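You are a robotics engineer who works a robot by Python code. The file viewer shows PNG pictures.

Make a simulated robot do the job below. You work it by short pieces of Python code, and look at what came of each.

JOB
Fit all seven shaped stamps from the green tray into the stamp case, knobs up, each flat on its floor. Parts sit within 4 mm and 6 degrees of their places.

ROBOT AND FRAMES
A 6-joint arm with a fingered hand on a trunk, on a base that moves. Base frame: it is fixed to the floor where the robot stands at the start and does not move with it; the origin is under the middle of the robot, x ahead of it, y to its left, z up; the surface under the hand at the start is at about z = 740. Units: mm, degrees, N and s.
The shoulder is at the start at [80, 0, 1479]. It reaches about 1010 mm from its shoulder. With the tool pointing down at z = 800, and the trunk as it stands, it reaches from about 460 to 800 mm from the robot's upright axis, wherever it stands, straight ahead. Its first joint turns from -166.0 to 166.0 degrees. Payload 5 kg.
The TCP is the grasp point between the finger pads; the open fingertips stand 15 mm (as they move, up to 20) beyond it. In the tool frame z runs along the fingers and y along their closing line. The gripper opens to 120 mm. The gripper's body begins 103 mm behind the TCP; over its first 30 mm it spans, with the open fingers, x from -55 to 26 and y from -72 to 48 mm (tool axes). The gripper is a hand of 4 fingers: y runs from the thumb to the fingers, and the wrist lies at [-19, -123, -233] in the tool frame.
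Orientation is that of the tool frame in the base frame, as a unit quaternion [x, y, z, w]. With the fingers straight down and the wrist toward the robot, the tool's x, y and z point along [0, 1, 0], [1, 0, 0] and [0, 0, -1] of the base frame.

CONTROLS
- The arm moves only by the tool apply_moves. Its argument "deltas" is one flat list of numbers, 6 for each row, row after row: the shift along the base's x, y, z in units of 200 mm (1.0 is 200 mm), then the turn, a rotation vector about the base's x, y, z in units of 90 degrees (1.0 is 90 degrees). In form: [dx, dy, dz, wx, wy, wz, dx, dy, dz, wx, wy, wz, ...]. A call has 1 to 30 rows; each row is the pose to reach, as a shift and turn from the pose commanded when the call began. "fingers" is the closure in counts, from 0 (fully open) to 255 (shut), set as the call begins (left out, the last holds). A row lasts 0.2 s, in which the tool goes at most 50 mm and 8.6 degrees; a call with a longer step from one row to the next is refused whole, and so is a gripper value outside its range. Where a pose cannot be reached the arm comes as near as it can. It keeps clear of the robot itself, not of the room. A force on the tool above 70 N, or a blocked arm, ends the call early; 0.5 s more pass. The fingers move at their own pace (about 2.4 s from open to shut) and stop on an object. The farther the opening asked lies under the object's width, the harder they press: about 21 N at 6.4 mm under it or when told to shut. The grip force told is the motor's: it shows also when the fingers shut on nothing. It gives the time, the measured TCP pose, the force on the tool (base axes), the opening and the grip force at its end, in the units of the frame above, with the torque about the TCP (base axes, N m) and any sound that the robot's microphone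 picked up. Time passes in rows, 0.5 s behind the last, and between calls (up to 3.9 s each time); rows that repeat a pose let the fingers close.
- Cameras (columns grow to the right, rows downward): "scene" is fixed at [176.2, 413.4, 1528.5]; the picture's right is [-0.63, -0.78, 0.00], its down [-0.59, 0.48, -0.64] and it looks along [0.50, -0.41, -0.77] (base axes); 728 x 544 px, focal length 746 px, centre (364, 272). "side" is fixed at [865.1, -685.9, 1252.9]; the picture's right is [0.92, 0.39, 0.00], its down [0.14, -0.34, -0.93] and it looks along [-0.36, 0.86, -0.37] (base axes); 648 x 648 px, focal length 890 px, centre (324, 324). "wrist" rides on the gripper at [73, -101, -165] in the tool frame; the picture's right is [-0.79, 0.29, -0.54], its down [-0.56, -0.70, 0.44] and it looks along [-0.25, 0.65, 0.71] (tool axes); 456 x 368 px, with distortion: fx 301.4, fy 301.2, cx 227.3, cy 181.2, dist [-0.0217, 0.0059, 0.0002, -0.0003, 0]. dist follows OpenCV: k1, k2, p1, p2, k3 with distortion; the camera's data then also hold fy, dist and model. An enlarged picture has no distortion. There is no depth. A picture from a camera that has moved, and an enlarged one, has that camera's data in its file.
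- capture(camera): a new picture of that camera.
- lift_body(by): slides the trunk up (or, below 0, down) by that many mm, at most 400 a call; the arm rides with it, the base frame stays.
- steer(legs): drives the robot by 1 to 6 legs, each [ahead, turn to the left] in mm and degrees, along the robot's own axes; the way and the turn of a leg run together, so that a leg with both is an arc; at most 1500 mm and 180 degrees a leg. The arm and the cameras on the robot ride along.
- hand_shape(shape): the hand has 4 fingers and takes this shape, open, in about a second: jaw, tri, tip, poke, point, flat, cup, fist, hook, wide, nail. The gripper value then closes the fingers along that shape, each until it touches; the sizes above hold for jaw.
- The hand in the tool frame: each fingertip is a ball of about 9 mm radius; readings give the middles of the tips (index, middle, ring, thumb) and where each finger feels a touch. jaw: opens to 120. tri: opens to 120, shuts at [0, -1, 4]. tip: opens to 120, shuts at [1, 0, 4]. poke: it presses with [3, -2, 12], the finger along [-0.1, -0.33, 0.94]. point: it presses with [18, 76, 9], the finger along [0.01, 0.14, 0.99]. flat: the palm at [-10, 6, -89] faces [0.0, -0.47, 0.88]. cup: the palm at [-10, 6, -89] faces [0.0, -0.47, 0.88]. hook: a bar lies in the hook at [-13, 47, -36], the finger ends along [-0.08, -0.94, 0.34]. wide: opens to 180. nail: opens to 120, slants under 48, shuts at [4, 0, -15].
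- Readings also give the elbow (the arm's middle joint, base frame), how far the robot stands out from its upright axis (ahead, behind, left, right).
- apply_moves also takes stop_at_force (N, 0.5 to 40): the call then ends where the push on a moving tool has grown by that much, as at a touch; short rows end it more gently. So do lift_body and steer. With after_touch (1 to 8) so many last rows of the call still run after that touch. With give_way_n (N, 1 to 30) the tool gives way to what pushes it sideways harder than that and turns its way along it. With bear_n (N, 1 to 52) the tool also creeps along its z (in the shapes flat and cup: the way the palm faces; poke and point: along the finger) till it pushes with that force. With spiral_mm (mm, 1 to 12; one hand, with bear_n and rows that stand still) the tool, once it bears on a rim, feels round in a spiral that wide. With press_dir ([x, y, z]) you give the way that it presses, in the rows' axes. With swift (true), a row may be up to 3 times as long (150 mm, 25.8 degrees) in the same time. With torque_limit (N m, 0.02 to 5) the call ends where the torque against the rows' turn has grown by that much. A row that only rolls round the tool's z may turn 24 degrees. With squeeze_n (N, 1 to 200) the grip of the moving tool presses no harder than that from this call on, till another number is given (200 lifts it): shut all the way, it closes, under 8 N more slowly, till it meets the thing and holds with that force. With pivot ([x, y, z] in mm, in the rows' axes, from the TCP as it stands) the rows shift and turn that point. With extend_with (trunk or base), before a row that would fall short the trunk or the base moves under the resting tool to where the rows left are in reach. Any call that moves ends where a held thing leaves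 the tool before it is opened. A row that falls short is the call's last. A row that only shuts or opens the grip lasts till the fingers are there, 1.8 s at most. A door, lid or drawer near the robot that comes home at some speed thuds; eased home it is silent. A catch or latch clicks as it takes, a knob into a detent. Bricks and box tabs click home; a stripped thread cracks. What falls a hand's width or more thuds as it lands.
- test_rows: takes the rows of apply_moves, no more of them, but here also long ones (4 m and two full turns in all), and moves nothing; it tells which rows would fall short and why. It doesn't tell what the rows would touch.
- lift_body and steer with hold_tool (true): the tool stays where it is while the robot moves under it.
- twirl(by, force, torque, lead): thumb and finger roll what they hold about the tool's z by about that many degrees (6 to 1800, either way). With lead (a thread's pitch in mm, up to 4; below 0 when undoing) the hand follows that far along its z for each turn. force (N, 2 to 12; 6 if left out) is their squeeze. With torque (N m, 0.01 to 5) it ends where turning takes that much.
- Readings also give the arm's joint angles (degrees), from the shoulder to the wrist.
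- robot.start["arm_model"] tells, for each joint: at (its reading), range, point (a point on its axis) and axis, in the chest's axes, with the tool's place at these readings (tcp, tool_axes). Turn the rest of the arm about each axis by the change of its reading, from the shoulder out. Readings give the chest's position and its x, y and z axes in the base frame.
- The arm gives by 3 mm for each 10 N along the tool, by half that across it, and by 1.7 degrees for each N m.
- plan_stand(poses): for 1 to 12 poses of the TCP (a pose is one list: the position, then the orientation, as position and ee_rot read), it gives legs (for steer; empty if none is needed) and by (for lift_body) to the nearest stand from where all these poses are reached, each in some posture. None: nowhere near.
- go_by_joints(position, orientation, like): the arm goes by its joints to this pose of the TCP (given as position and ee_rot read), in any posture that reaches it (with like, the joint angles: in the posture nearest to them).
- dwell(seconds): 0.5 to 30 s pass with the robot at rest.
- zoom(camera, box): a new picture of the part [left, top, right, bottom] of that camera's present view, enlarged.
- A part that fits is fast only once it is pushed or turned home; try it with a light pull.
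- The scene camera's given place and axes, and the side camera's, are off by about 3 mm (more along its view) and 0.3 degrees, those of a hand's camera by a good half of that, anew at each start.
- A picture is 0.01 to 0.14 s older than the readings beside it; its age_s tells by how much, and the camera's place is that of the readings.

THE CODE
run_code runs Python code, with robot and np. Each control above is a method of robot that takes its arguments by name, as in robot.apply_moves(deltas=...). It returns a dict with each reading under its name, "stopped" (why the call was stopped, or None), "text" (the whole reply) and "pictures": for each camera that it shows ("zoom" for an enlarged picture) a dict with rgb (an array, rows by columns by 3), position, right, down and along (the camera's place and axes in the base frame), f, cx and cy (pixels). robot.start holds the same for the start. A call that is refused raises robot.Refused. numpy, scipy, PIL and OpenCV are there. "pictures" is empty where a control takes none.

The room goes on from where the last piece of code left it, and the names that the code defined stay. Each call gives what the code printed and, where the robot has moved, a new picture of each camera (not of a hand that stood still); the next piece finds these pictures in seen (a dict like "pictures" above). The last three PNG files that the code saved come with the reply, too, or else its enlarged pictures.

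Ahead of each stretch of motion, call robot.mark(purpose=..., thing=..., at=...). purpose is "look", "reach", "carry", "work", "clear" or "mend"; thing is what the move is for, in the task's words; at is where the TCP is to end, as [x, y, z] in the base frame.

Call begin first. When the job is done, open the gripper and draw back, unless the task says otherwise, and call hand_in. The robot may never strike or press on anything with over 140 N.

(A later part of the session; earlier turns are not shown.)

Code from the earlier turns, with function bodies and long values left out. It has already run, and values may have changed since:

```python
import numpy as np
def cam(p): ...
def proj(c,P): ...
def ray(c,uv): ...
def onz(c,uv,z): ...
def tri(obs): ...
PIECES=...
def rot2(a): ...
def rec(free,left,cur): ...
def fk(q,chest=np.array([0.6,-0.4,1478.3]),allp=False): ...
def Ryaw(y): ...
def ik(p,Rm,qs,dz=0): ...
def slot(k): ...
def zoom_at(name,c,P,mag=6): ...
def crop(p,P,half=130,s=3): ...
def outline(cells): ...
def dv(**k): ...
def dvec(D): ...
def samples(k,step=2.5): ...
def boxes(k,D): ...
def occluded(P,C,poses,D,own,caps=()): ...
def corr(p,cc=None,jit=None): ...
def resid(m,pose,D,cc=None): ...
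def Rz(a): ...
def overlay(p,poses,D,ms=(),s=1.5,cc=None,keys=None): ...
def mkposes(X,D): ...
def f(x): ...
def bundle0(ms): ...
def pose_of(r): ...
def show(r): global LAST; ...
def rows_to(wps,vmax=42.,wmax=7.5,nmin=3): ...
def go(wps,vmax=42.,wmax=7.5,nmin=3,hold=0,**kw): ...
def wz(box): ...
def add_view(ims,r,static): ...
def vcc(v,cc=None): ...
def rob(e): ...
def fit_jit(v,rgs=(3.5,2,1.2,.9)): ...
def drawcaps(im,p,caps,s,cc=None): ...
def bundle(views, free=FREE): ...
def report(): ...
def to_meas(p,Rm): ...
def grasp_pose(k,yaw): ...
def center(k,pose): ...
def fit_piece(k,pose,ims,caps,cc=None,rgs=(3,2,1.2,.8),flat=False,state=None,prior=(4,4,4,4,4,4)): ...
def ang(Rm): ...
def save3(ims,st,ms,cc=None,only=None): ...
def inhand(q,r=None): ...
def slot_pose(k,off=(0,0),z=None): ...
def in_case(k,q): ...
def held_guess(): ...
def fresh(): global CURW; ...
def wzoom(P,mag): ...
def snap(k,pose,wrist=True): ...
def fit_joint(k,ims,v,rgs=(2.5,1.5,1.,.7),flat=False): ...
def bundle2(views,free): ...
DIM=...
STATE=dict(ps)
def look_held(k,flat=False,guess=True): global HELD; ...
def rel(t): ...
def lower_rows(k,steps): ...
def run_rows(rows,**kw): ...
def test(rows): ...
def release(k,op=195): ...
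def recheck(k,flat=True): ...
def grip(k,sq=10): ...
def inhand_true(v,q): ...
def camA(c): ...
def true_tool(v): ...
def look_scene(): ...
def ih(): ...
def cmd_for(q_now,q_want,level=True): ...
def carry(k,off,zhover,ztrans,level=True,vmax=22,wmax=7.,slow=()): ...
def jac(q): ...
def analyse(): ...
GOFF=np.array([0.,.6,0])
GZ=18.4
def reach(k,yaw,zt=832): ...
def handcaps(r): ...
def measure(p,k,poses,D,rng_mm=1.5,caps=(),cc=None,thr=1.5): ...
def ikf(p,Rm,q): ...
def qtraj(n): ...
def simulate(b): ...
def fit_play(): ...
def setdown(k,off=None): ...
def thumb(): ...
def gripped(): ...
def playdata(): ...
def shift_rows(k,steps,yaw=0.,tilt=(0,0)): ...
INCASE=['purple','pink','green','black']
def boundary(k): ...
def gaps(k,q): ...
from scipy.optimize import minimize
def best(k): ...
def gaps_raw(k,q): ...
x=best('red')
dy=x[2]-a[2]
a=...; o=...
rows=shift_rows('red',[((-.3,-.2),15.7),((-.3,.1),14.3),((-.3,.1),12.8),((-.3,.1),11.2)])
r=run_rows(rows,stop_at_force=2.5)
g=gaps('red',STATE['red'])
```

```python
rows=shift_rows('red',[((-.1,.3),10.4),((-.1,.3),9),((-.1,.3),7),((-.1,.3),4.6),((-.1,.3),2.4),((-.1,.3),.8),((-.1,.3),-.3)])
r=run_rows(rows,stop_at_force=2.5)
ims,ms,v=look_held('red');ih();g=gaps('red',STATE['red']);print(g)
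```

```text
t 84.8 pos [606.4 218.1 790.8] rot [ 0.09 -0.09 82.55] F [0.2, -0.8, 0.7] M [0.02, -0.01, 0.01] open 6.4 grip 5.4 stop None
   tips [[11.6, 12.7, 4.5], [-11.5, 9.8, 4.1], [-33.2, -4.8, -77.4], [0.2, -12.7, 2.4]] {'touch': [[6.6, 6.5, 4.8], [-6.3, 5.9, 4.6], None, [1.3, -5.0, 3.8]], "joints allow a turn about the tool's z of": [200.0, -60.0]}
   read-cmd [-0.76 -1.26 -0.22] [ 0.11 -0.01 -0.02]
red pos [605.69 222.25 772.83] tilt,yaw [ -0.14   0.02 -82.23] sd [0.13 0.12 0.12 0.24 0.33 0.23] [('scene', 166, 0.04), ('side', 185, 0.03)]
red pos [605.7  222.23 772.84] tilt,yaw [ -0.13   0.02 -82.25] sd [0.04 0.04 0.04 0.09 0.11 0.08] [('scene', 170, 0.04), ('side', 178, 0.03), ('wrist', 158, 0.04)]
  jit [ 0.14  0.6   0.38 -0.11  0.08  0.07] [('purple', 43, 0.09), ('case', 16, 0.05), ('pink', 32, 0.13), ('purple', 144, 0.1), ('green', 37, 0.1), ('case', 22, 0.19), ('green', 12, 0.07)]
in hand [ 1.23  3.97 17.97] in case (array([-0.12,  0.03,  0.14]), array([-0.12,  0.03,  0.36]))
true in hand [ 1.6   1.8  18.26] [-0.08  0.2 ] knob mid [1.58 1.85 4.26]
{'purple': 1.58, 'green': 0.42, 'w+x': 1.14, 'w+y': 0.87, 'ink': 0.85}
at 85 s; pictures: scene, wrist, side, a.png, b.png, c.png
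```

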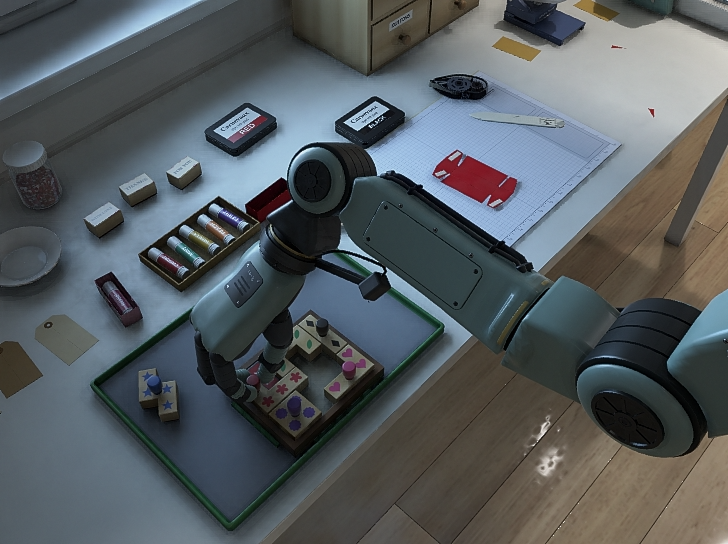

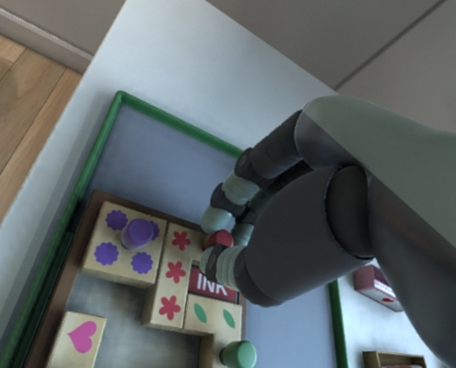

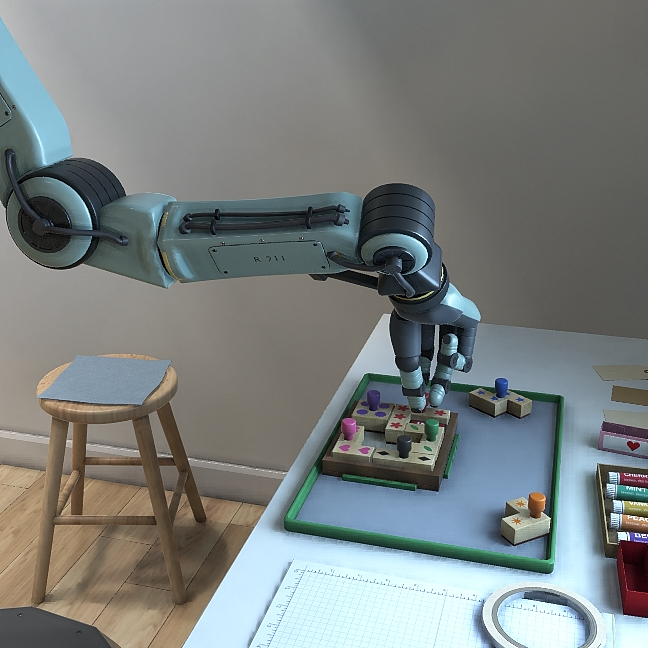

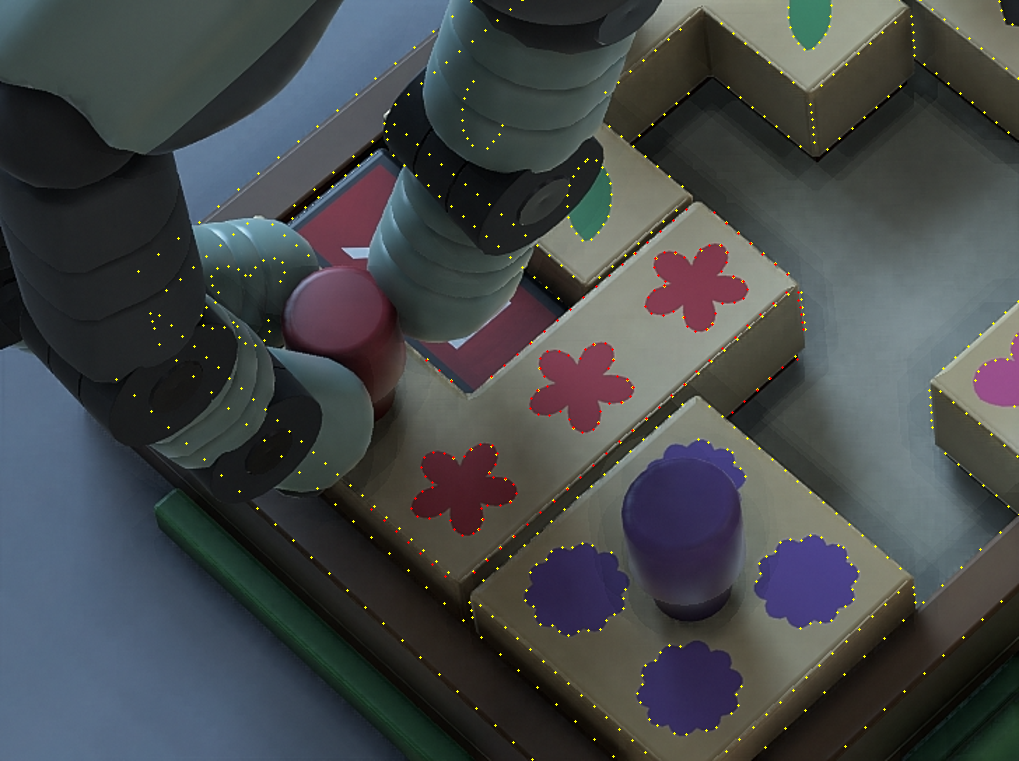

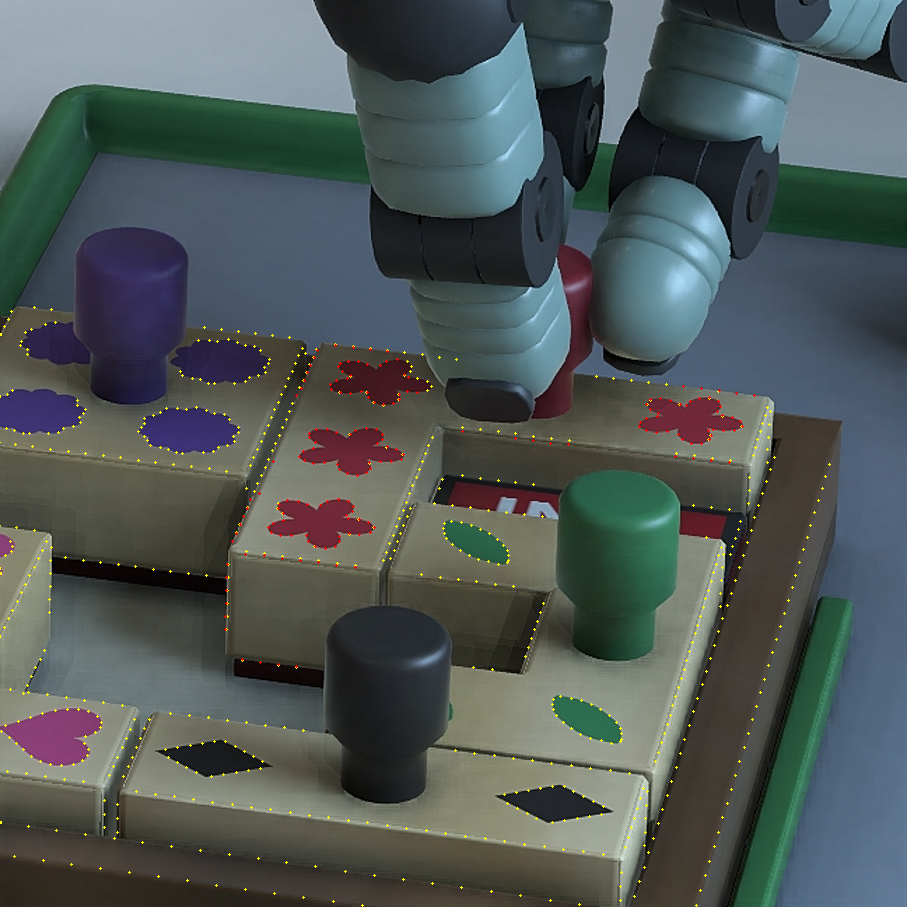

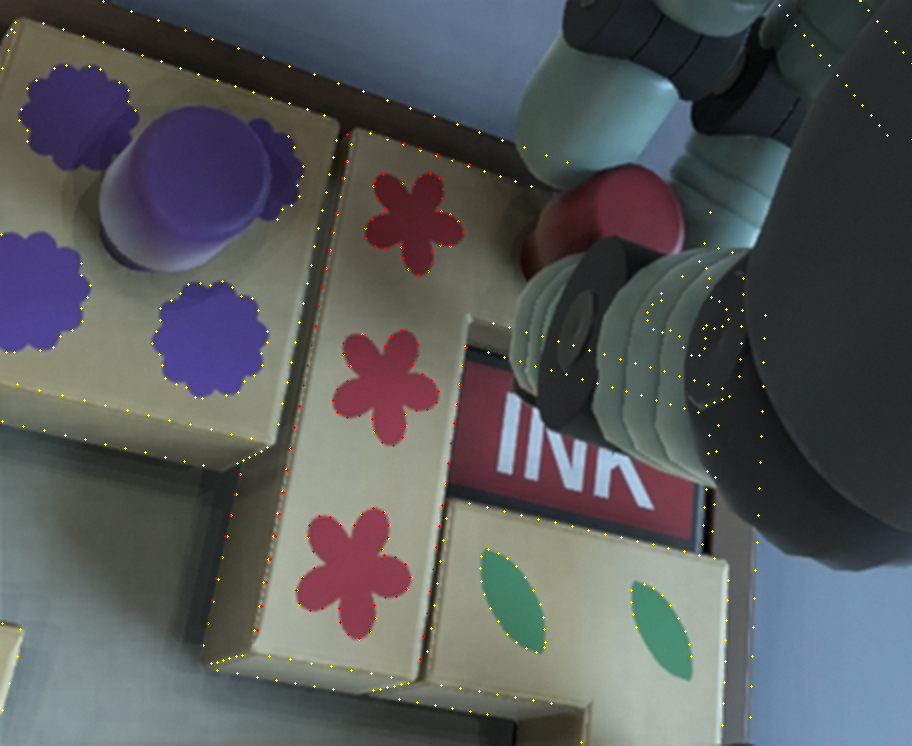

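```python
r=release('red',208);INCASE.append('red')
r=reach('blue',42)
for k in INCASE: recheck(k,False)
v=look_scene();print(inhand_true(v,STATE['blue']));thumb()
x=best('blue')
```

```text
t 87.5 pos [606.7 220.2 822.8] rot [ 0.   -0.18 82.55] F [-0.7, -0.7, 0.1] M [0.01, -0.03, 0.0] open 22.3 grip 0.0 stop None
   tips [[11.8, 19.6, 4.9], [-11.4, 19.7, 3.7], [-32.5, -8.2, -66.6], [-0.6, -21.6, 3.6]] {"joints allow a turn about the tool's z of": [210.0, -70.0]}
   read-cmd [-0.46  0.84 -0.22] [ 0.11 -0.12 -0.02]
['every row is in reach', 'fingertips at the last pose, as now bent (base frame): [[687.0, 333.0, 781.0], [702.0, 315.0, 782.0], [696.0, 280.0, 852.0], [665.0, 296.0, 782.0]]']
t 90.1 pos [679.8 311.1 785.5] rot [ 0.    0.33 42.35] F [0.4, -0.4, 0.3] M [0.0, -0.02, 0.01] open 25.4 grip 0.0 stop None
   tips [[11.5, 21.8, 5.0], [-10.2, 22.0, 4.3], [-32.5, -8.2, -66.6], [0.0, -22.1, 4.2]] {"joints allow a turn about the tool's z of": [100.0, -50.0]}
   read-cmd [-0.79  1.49  0.29] [-0.12  0.3   0.35]
purple pos [551.83 204.26 772.78] tilt,yaw [-0.14 -0.01  7.9 ] sd [0.03 0.04 0.04 0.16 0.17 0.13] [('scene', 145, 0.05), ('side', 147, 0.07)]
   in case (array([-0.86,  0.13,  0.09]), array([-0.14,  0.01,  0.51]))
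pink pos [550.94 126.24 772.8 ] tilt,yaw [ -0.19   0.16 -82.34] sd [0.05 0.09 0.07 0.18 0.22 0.12] [('scene', 63, 0.19), ('side', 119, 0.06)]
   in case (array([-0.78, -0.12,  0.1 ]), array([-0.17,  0.18,  0.26]))
green pos [635.98 159.92 772.81] tilt,yaw [-0.   -0.04 97.89] sd [0.05 0.07 0.07 0.17 0.24 0.13] [('scene', 90, 0.04), ('side', 72, 0.05)]
   in case (array([-0.12,  0.34,  0.11]), array([-0.01, -0.04,  0.5 ]))
black pos [619.85 112.28 773.14] tilt,yaw [ 0.51 -0.17  7.55] sd [0.87 2.64 1.59 0.5  0.58 1.01] [('side', 91, 0.06)]
   in case (array([-0.24, -0.83,  0.45]), array([ 0.48, -0.23,  0.16]))
red pos [605.27 222.26 772.85] tilt,yaw [ -0.01   0.02 -81.88] sd [0.03 0.03 0.03 0.08 0.1  0.06] [('scene', 228, 0.05), ('side', 201, 0.02)]
   in case (array([-0.55,  0.11,  0.15]), array([-0.  ,  0.02,  0.73]))
[('blue', 24, 0.15), ('blue', 105, 0.1)] [ 0.51  0.97 -0.69  0.16 -0.01 -0.07]
(array([-0.99615935, -0.39433669, 16.86772915]), array([ 0.00304241, -0.00355608, -0.99998905]))
best [-0.06  0.    0.38] {'pink': 0.74, 'green': 0.81, 'black': 1.55, 'red': 0.63}
at 90 s; pictures: scene, wrist, side, a.png
```

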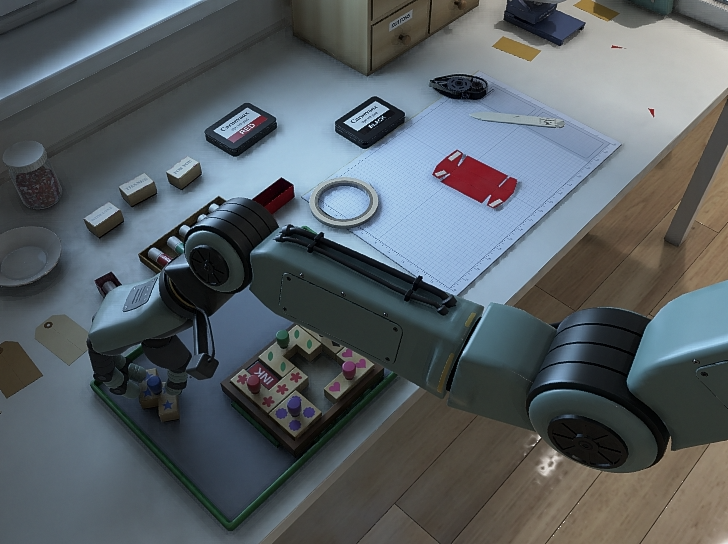

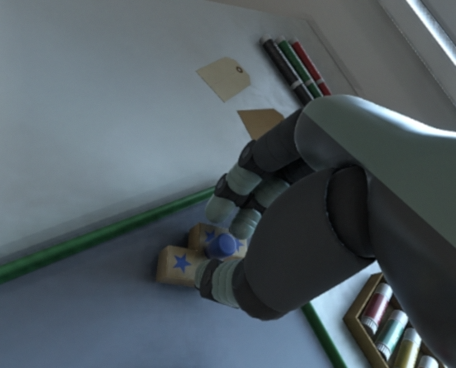

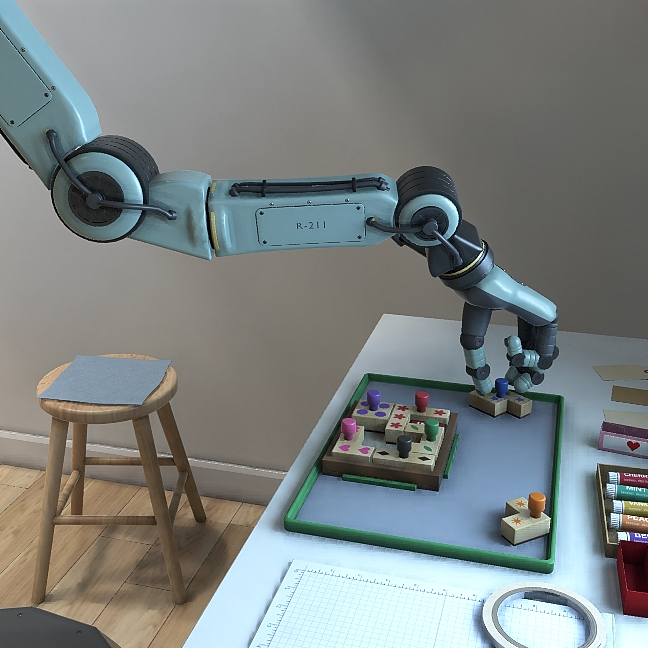

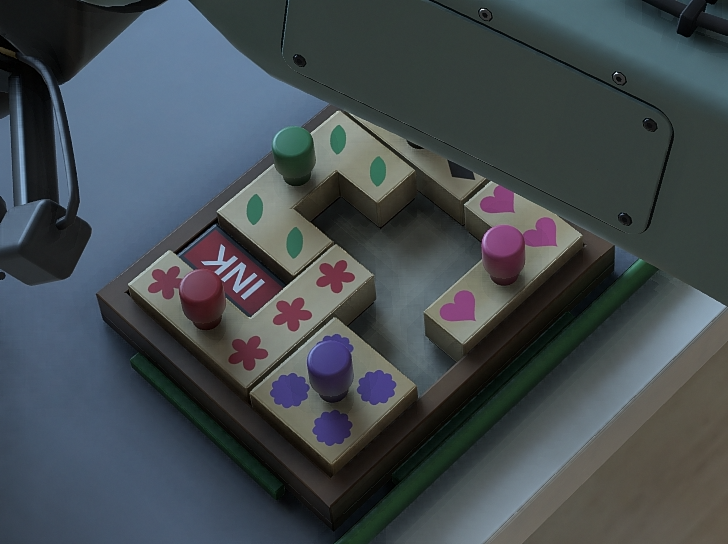

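```python
STATE['black']=(Rz(7.48),np.array([619.86,112.48,772.8]))
Rt,pt_=true_tool(v);want=np.r_[STATE['blue'][1][:2],DIM['zt']+GZ]-Rt@GOFF;d=(want-pt_);d[2]*=.8;print(d)
r=run_rows(np.array([np.r_[d,0,0,0]]*7),fingers=255,squeeze_n=8)
ims,ms,v=look_held('blue',guess=False);ih()
```

```text
[-0.14251819 -1.40854611  1.22636863]
t 92.0 pos [678.7 308.4 787.3] rot [ 0.    0.33 42.35] F [0.5, -0.2, -0.4] M [0.03, 0.02, -0.02] open 8.8 grip 5.5 stop None
   tips [[10.7, 13.0, 3.9], [-11.2, 12.0, 4.3], [-33.3, -8.2, -73.4], [0.4, -12.4, 2.6]] {'mean force': [-0.11, -0.1, 0.24], 'touch': [[5.8, 8.7, 4.8], [-5.6, 7.9, 4.4], None, [0.0, -4.9, 2.6]], "joints allow a turn about the tool's z of": [100.0, -50.0]}
   read-cmd [-1.75  0.2   0.86] [-0.12  0.3   0.35]
blue pos [681.47 310.68 767.65] tilt,yaw [ -0.67   0.49 -27.65] sd [0.11 0.19 0.12 0.69 0.29 0.43] [('scene', 65, 0.09), ('side', 169, 0.06)]
blue pos [681.47 310.72 767.63] tilt,yaw [ -0.82   0.56 -27.55] sd [0.04 0.07 0.05 0.25 0.1  0.14] [('scene', 62, 0.08), ('side', 165, 0.04), ('wrist', 86, 0.09)]
  jit [-1.56 -0.27  0.58  0.06 -0.    0.02] []
in hand [-0.19  3.72 19.65] in case (array([108.41, 155.04,  -5.07]), array([ -0.74,   0.66, -34.95]))
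true in hand [ 0.66  2.07 17.31] [0.25 0.68] knob mid [0.72 2.23 3.31]
at 92 s; pictures: scene, wrist, side, a.png, b.png, c.png
```

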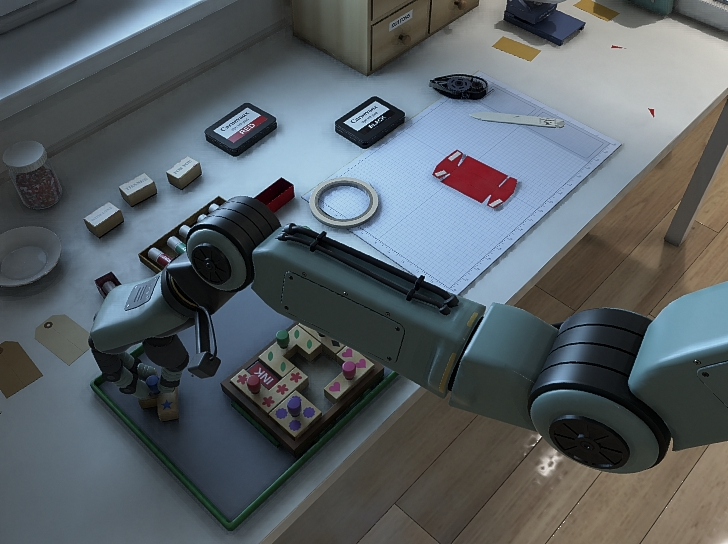

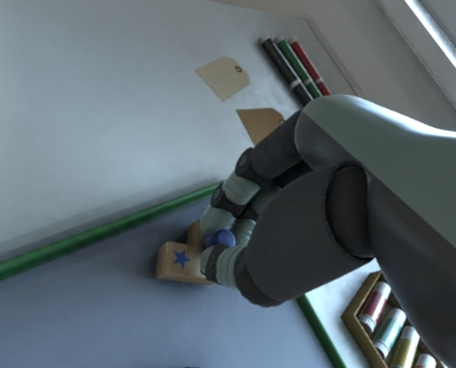

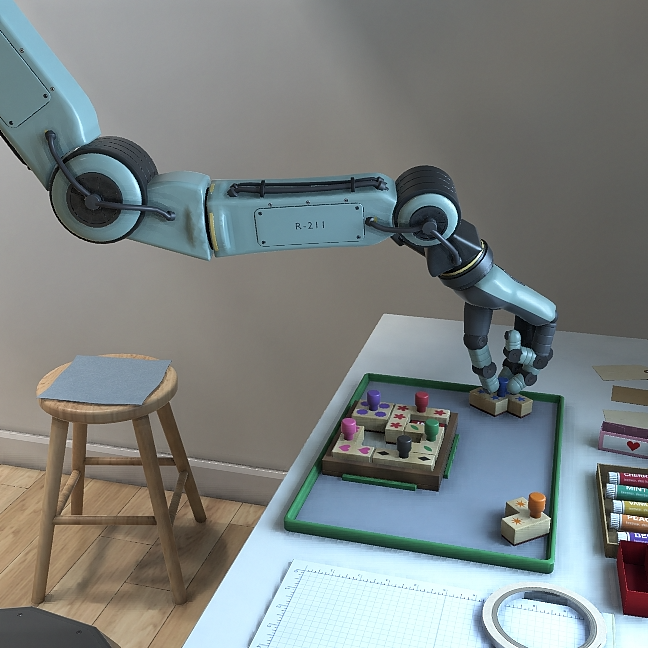

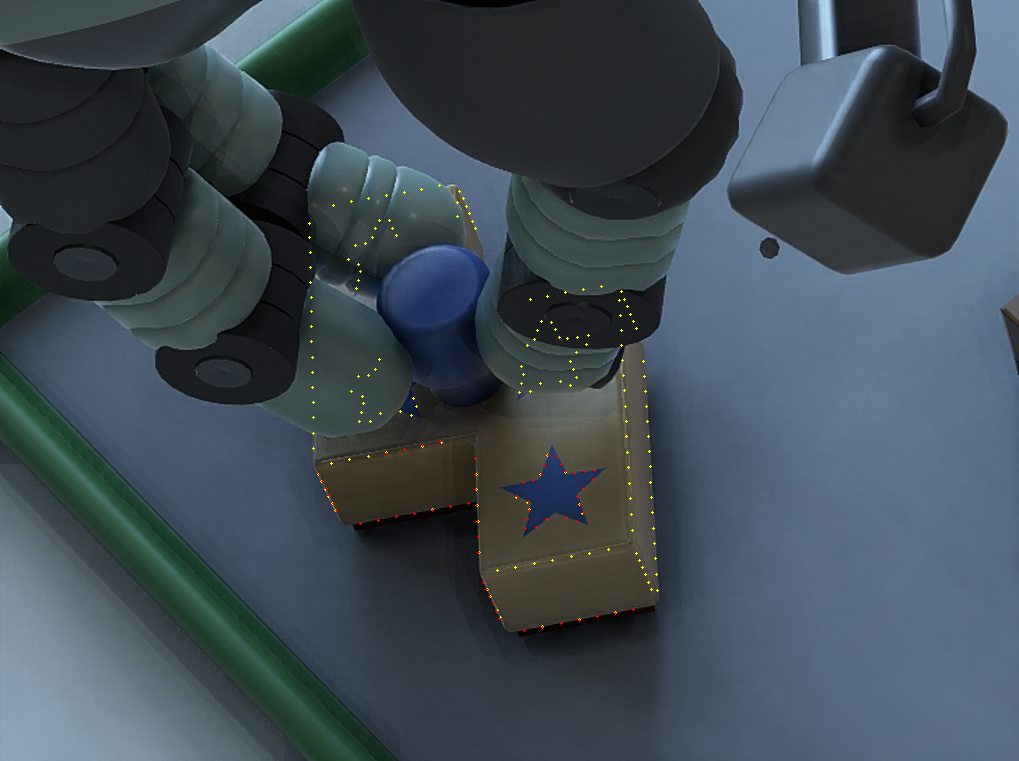

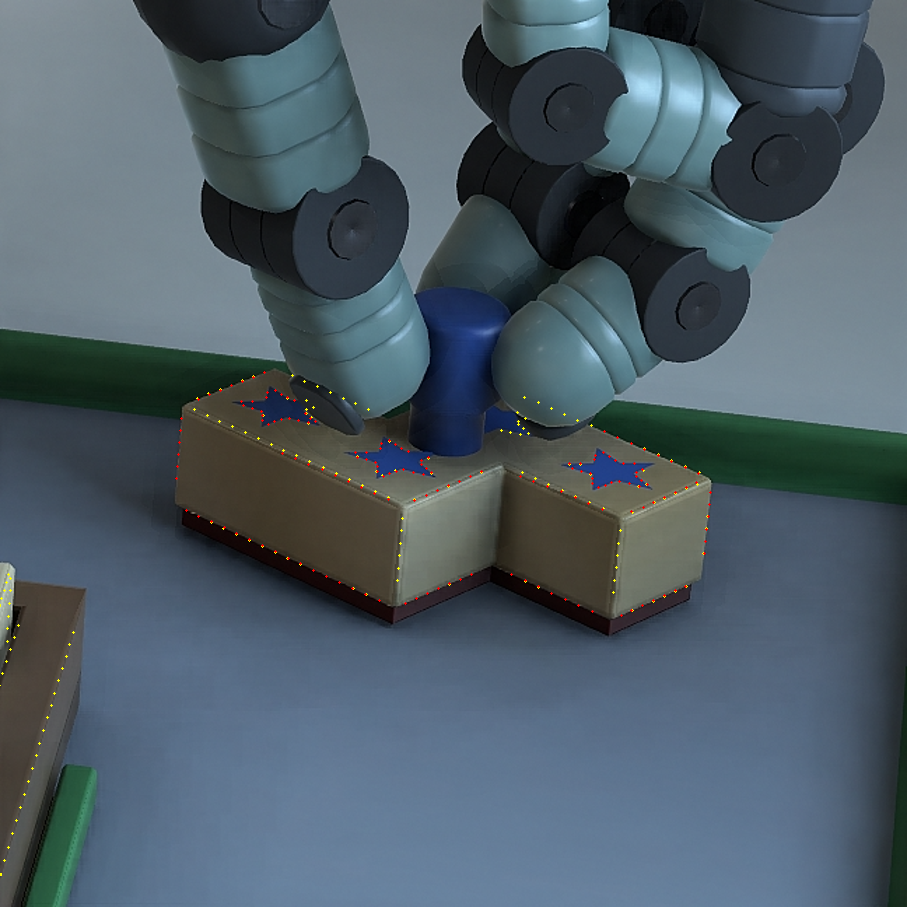

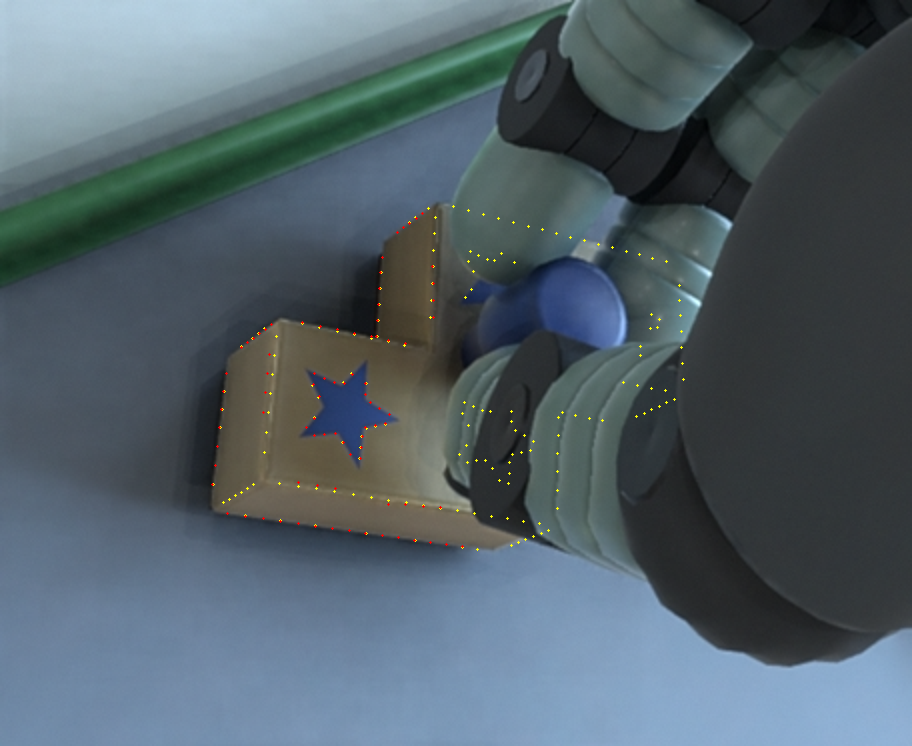

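```python
r=carry('blue',(-.2,0),797,821,slow=(2,6,13))
if r['stopped'] is None:
    ims,ms,v=look_held('blue');ih();print(gaps('blue',STATE['blue']))
```

```text
22
['every row is in reach', 'fingertips at the last pose, as now bent (base frame): [[586.0, 156.0, 813.0], [607.0, 151.0, 813.0], [624.0, 124.0, 889.0], [591.0, 128.0, 813.0]]']
t 96.7 pos [593.  141.8 816.9] rot [ 0.96 -0.44 76.67] F [-0.2, -0.4, -0.1] M [-0.04, 0.02, 0.03] open 6.3 grip 7.8 stop None
   tips [[11.4, 12.1, 5.3], [-11.9, 12.1, 3.6], [-33.0, -4.9, -77.6], [0.4, -12.4, 2.6]] {'touch': [[5.8, 8.1, 4.9], [-5.7, 7.9, 3.6], None, [-1.3, -5.0, 4.3]], "joints allow a turn about the tool's z of": [170.0, -70.0]}
   read-cmd [-0.92  1.88  1.09] [-0.04  0.23 -0.27]
blue pos [594.02 143.63 796.9 ] tilt,yaw [ 0.89 -0.44  9.27] sd [0.13 0.15 0.14 0.72 0.5  0.41] [('scene', 78, 0.06), ('side', 132, 0.07)]
blue pos [594.   143.64 796.82] tilt,yaw [ 0.18 -0.87  9.35] sd [0.05 0.06 0.05 0.27 0.19 0.14] [('scene', 75, 0.07), ('side', 121, 0.06), ('wrist', 83, 0.15)]
  jit [-0.49 -0.36 -0.35 -0.13 -0.13  0.01] [('pink', 31, 0.1), ('purple', 151, 0.12), ('red', 129, 0.12), ('case', 44, 0.16), ('pink', 117, 0.07), ('purple', 123, 0.17), ('red', 129, 0.12), ('black', 35, 0.19), ('case', 65, 0.15), ('red', 12, 0.12), ('case', 8, 0.36)]
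in hand [-0.71  1.72 20.1 ] in case (array([ 0.16,  0.6 , 24.13]), array([ 0.07, -0.88,  1.95]))
true in hand [-0.18  2.7  18.26] [1.4  0.37] knob mid [0.17 2.79 4.26]
{'pink': 0.39, 'green': -0.64, 'black': 1.75, 'red': -0.14}
at 97 s; pictures: scene, wrist, side, a.png, b.png, c.png
```

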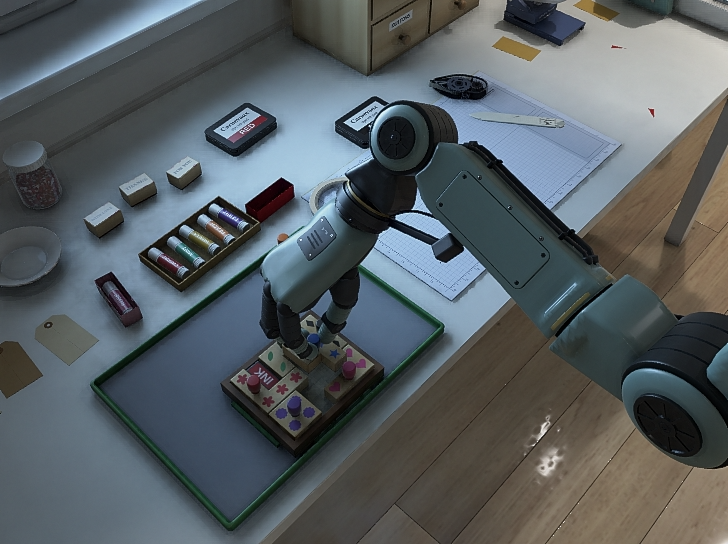

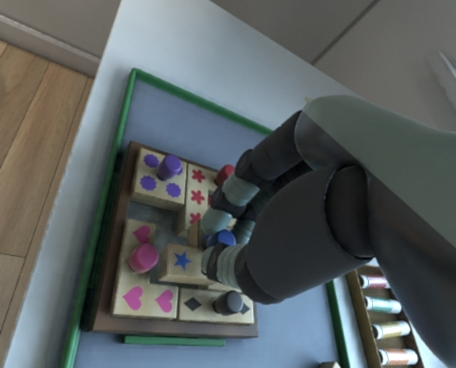

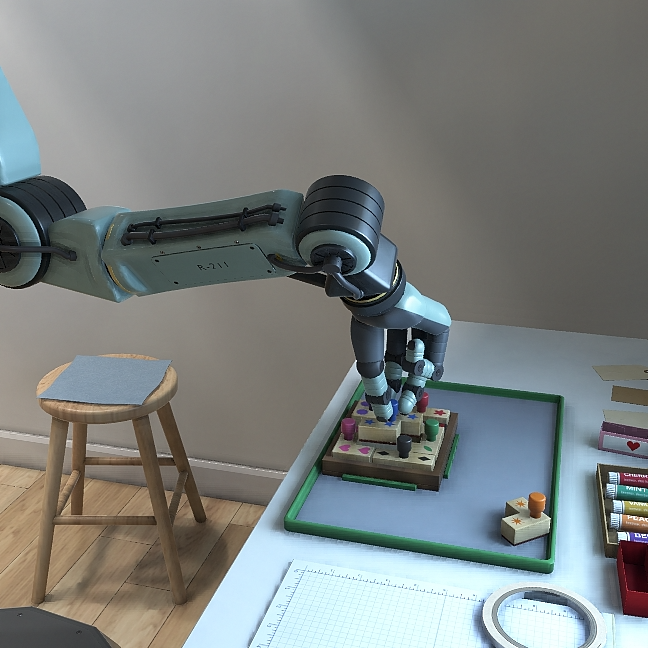

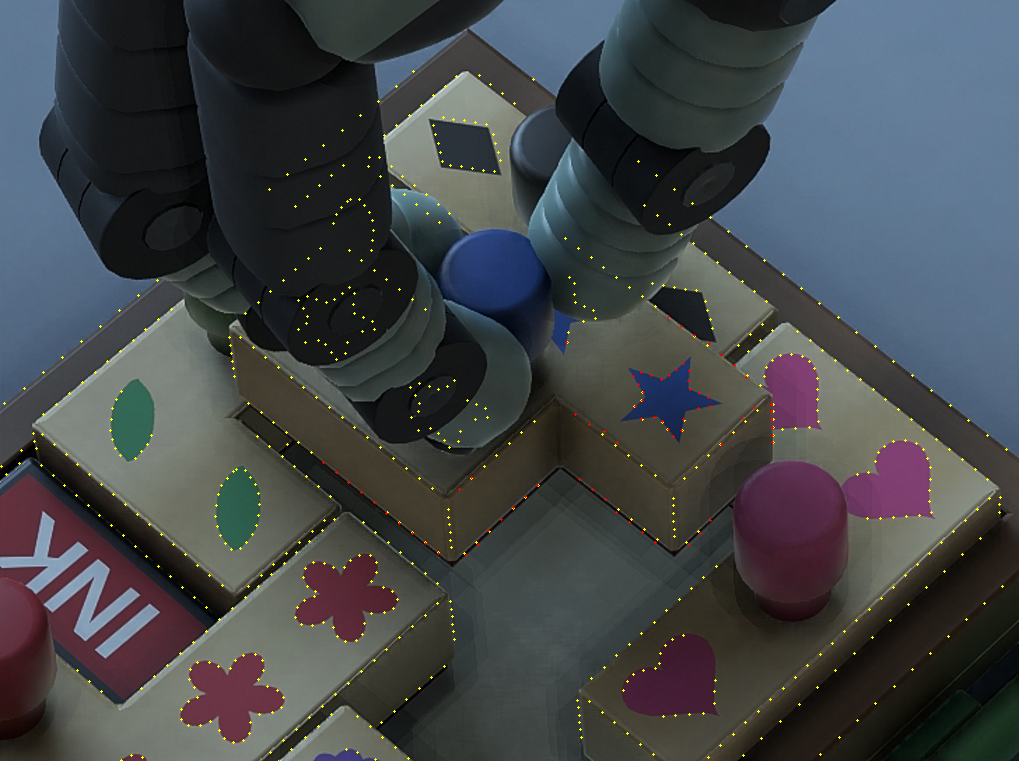

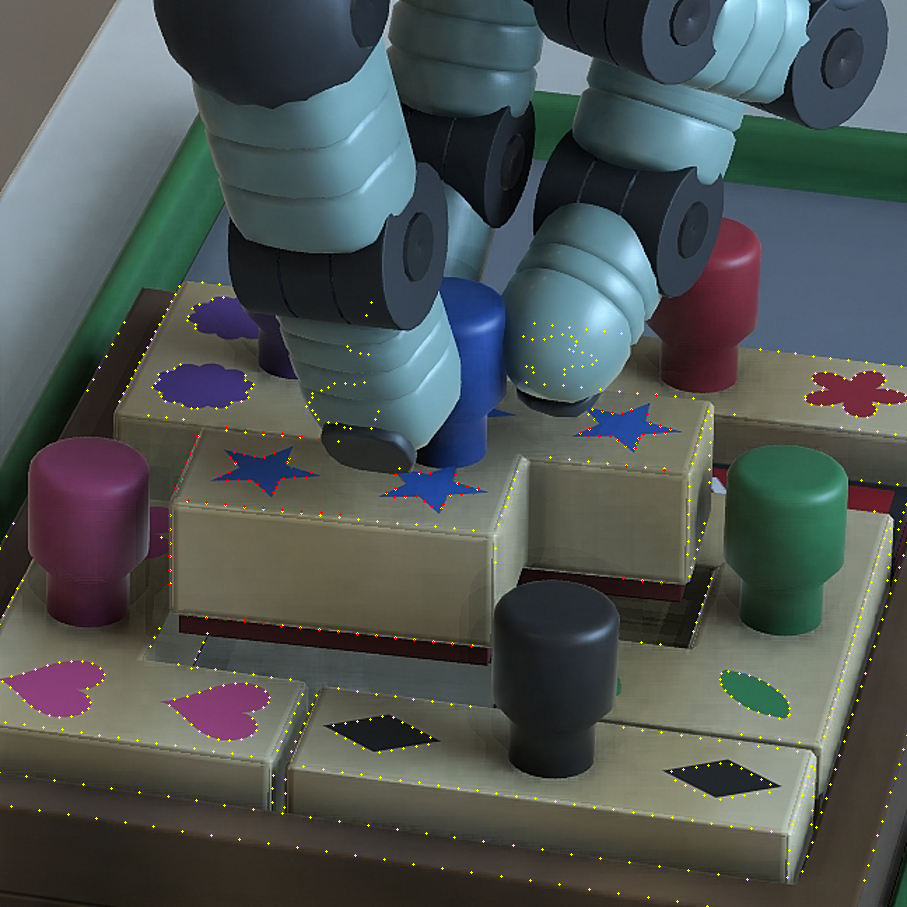

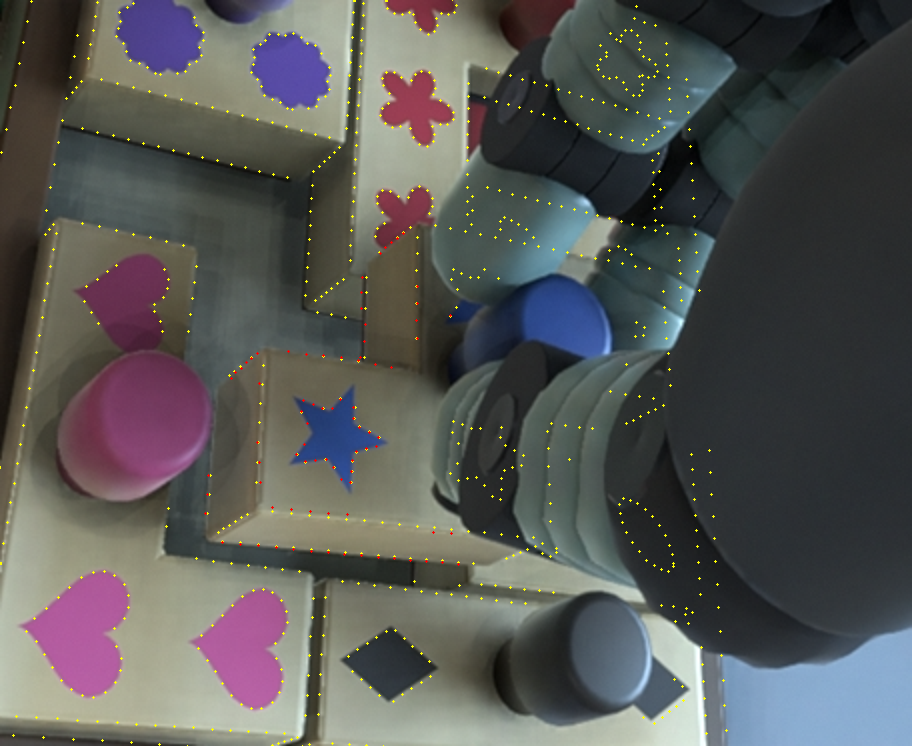

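```python
def approach(k,x,hs,gain=.75,turn=True):
    o,a=in_case(k,STATE[k]);n=len(hs);L=[]
    for i,h in enumerate(hs):
        s=min(1,(i+1)/max(1,n-1))
        L.append(shift_rows(k,[(o[:2]+(x[:2]-o[:2])*s*gain,h)]*2,yaw=(x[2]-a[2])*s*turn,tilt=-a[:2]*s*(np.abs(a[:2])>.5)*.8*turn)[1])
    L=np.array(L);print(L[-1].round(2))
    r=run_rows(L,stop_at_force=2.5)
    look_held(k);g=gaps(k,STATE[k]);print(g);return r,g
r,g=approach('blue',np.array([-.15,0,.4]),[23.4,22.5,21.5,20.6])
```

```text
[-0.03 -0.43 -3.52 -0.09  0.7  -1.55]
t 97.7 pos [595.6 141.3 813. ] rot [ 0.78  0.09 75.41] F [-0.9, -0.2, -0.4] M [-0.02, 0.0, 0.0] open 6.3 grip 8.4 stop None
   tips [[11.4, 12.1, 5.3], [-11.9, 12.1, 3.6], [-33.0, -4.9, -77.6], [0.4, -12.4, 2.6]] {'touch': [[5.9, 8.4, 4.7], [-6.4, 8.6, 3.7], None, [-0.5, -5.4, 4.4]], "joints allow a turn about the tool's z of": [170.0, -80.0]}
   read-cmd [1.7  1.81 0.71] [-0.38 -0.17  0.02]
blue pos [595.02 143.4  793.89] tilt,yaw [ 0.32 -0.27  7.97] sd [0.12 0.15 0.14 0.77 0.56 0.38] [('scene', 81, 0.06), ('side', 121, 0.08)]
blue pos [594.91 143.45 793.79] tilt,yaw [-0.34 -0.62  8.09] sd [0.05 0.05 0.05 0.25 0.17 0.14] [('scene', 81, 0.1), ('side', 132, 0.07), ('wrist', 89, 0.17)]
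  jit [ 0.97 -0.84 -0.17 -0.05 -0.13  0.05] [('pink', 32, 0.13), ('purple', 151, 0.14), ('red', 136, 0.13), ('case', 47, 0.13), ('pink', 116, 0.08), ('purple', 119, 0.17), ('red', 135, 0.12), ('black', 35, 0.15), ('case', 58, 0.17), ('red', 16, 0.11)]
in hand [ 1.    1.78 19.23] in case (array([ 1.04,  0.29, 21.1 ]), array([-0.42, -0.57,  0.69]))
{'pink': 0.65, 'green': -0.45, 'black': 1.55, 'red': 0.53}
at 98 s; pictures: scene, wrist, side, a.png, b.png, c.png
```

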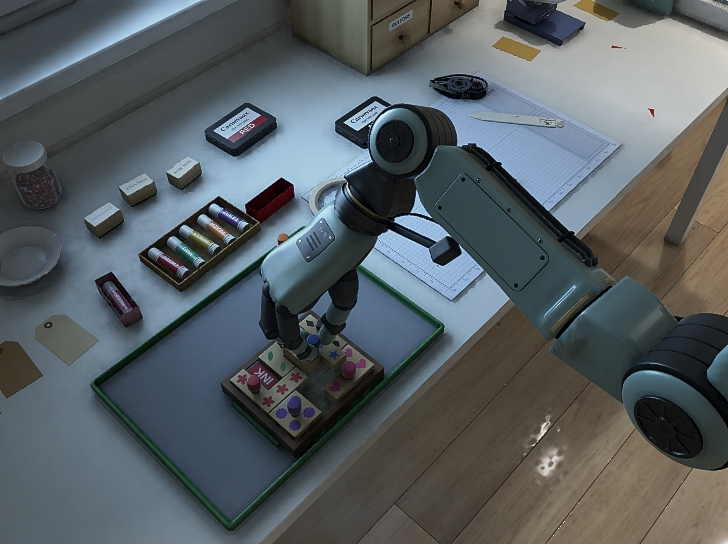

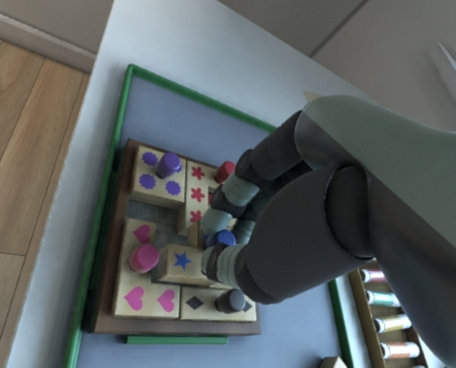

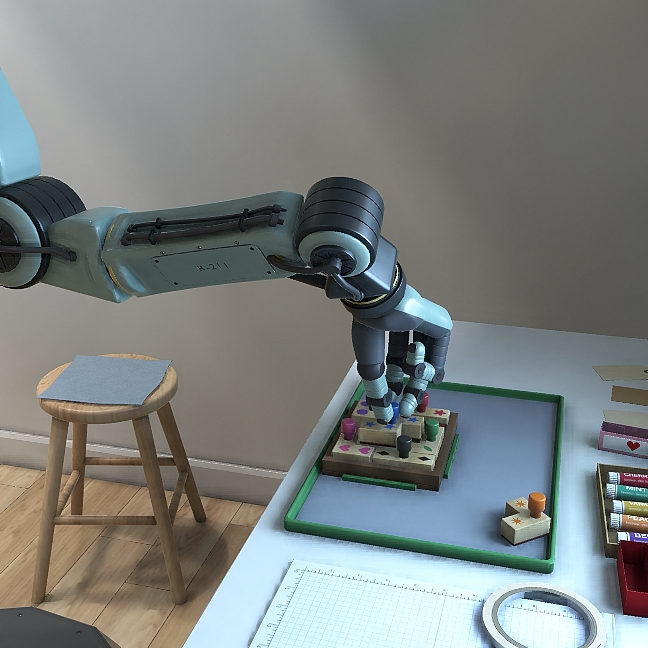

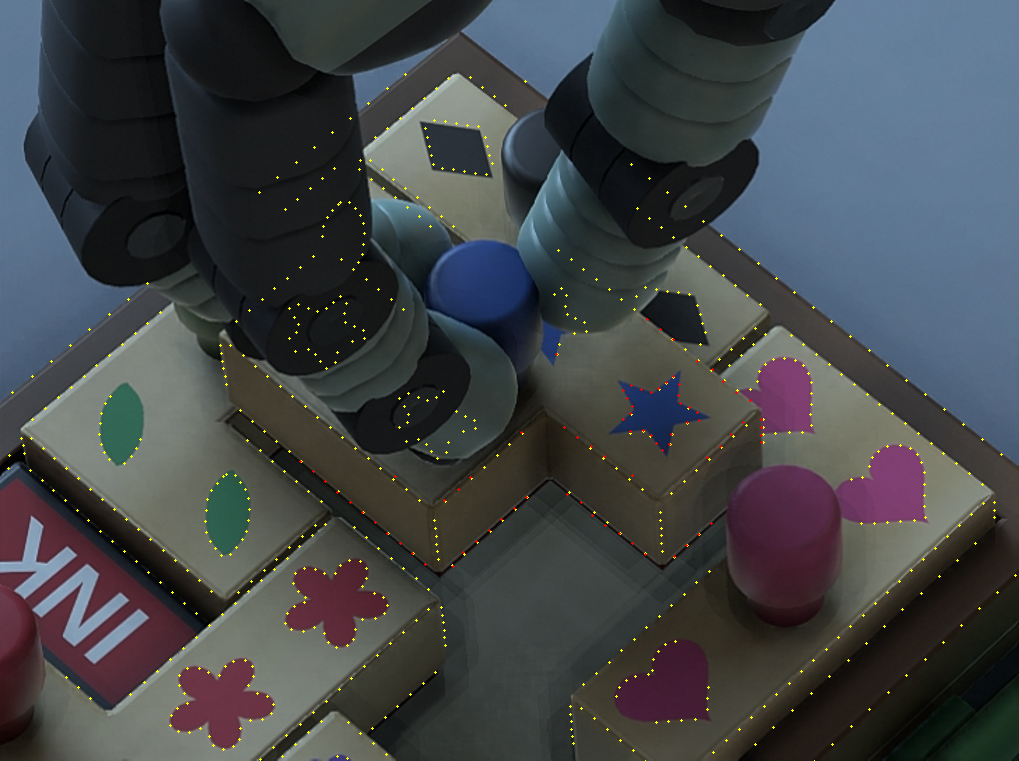

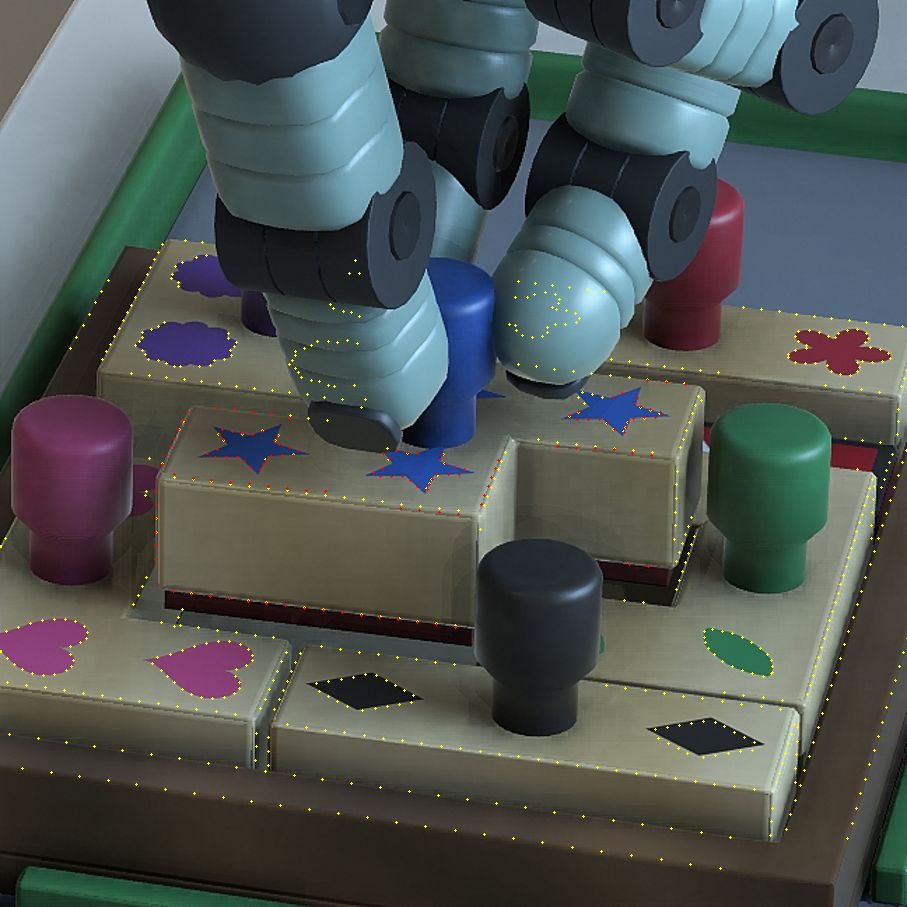

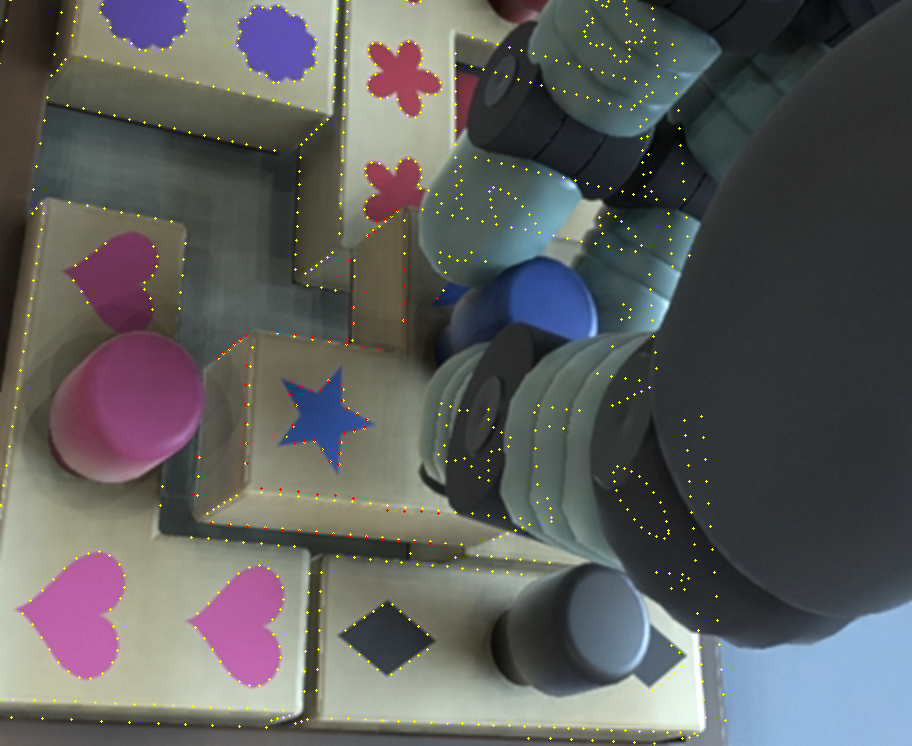

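```python
r,g=approach('blue',np.array([-.4,.1,.4]),[20.6,19.4,18.2],gain=.85,turn=False)
```

```text
[-1.19 -0.32 -2.9   0.    0.    0.  ]
t 98.7 pos [593.  140.7 809.3] rot [ 0.78  0.09 75.41] F [-0.3, 0.1, 0.3] M [0.02, 0.0, -0.01] open 6.2 grip 8.4 stop None
   tips [[11.4, 12.1, 5.3], [-11.9, 12.1, 3.6], [-33.0, -4.9, -77.6], [-0.7, -12.2, 2.0]] {'touch': [[5.8, 8.0, 5.1], [-5.7, 8.4, 6.0], None, [-1.3, -4.3, 4.3]], "joints allow a turn about the tool's z of": [170.0, -80.0]}
   read-cmd [ 0.3   1.52 -0.09] [-0.38 -0.17  0.02]
blue pos [593.49 143.17 791.46] tilt,yaw [ 0.05 -0.44  8.08] sd [0.13 0.18 0.15 0.73 0.54 0.44] [('scene', 76, 0.06), ('side', 113, 0.08)]
blue pos [593.49 143.12 791.45] tilt,yaw [-0.38 -0.71  7.99] sd [0.04 0.06 0.05 0.24 0.17 0.13] [('scene', 75, 0.06), ('side', 126, 0.07), ('wrist', 81, 0.1)]
  jit [-0.1  -0.18 -0.06 -0.09 -0.03  0.09] [('pink', 34, 0.09), ('purple', 150, 0.14), ('red', 129, 0.1), ('case', 46, 0.12), ('pink', 117, 0.05), ('purple', 117, 0.16), ('red', 125, 0.12), ('black', 33, 0.18), ('case', 57, 0.15), ('red', 21, 0.14)]
in hand [-0.06  2.35 17.87] in case (array([-0.41,  0.14, 18.76]), array([-0.47, -0.65,  0.59]))
{'pink': 0.56, 'green': 0.73, 'black': 1.42, 'red': 0.66}
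at 99 s; pictures: scene, wrist, side, a.png, b.png, c.png
```

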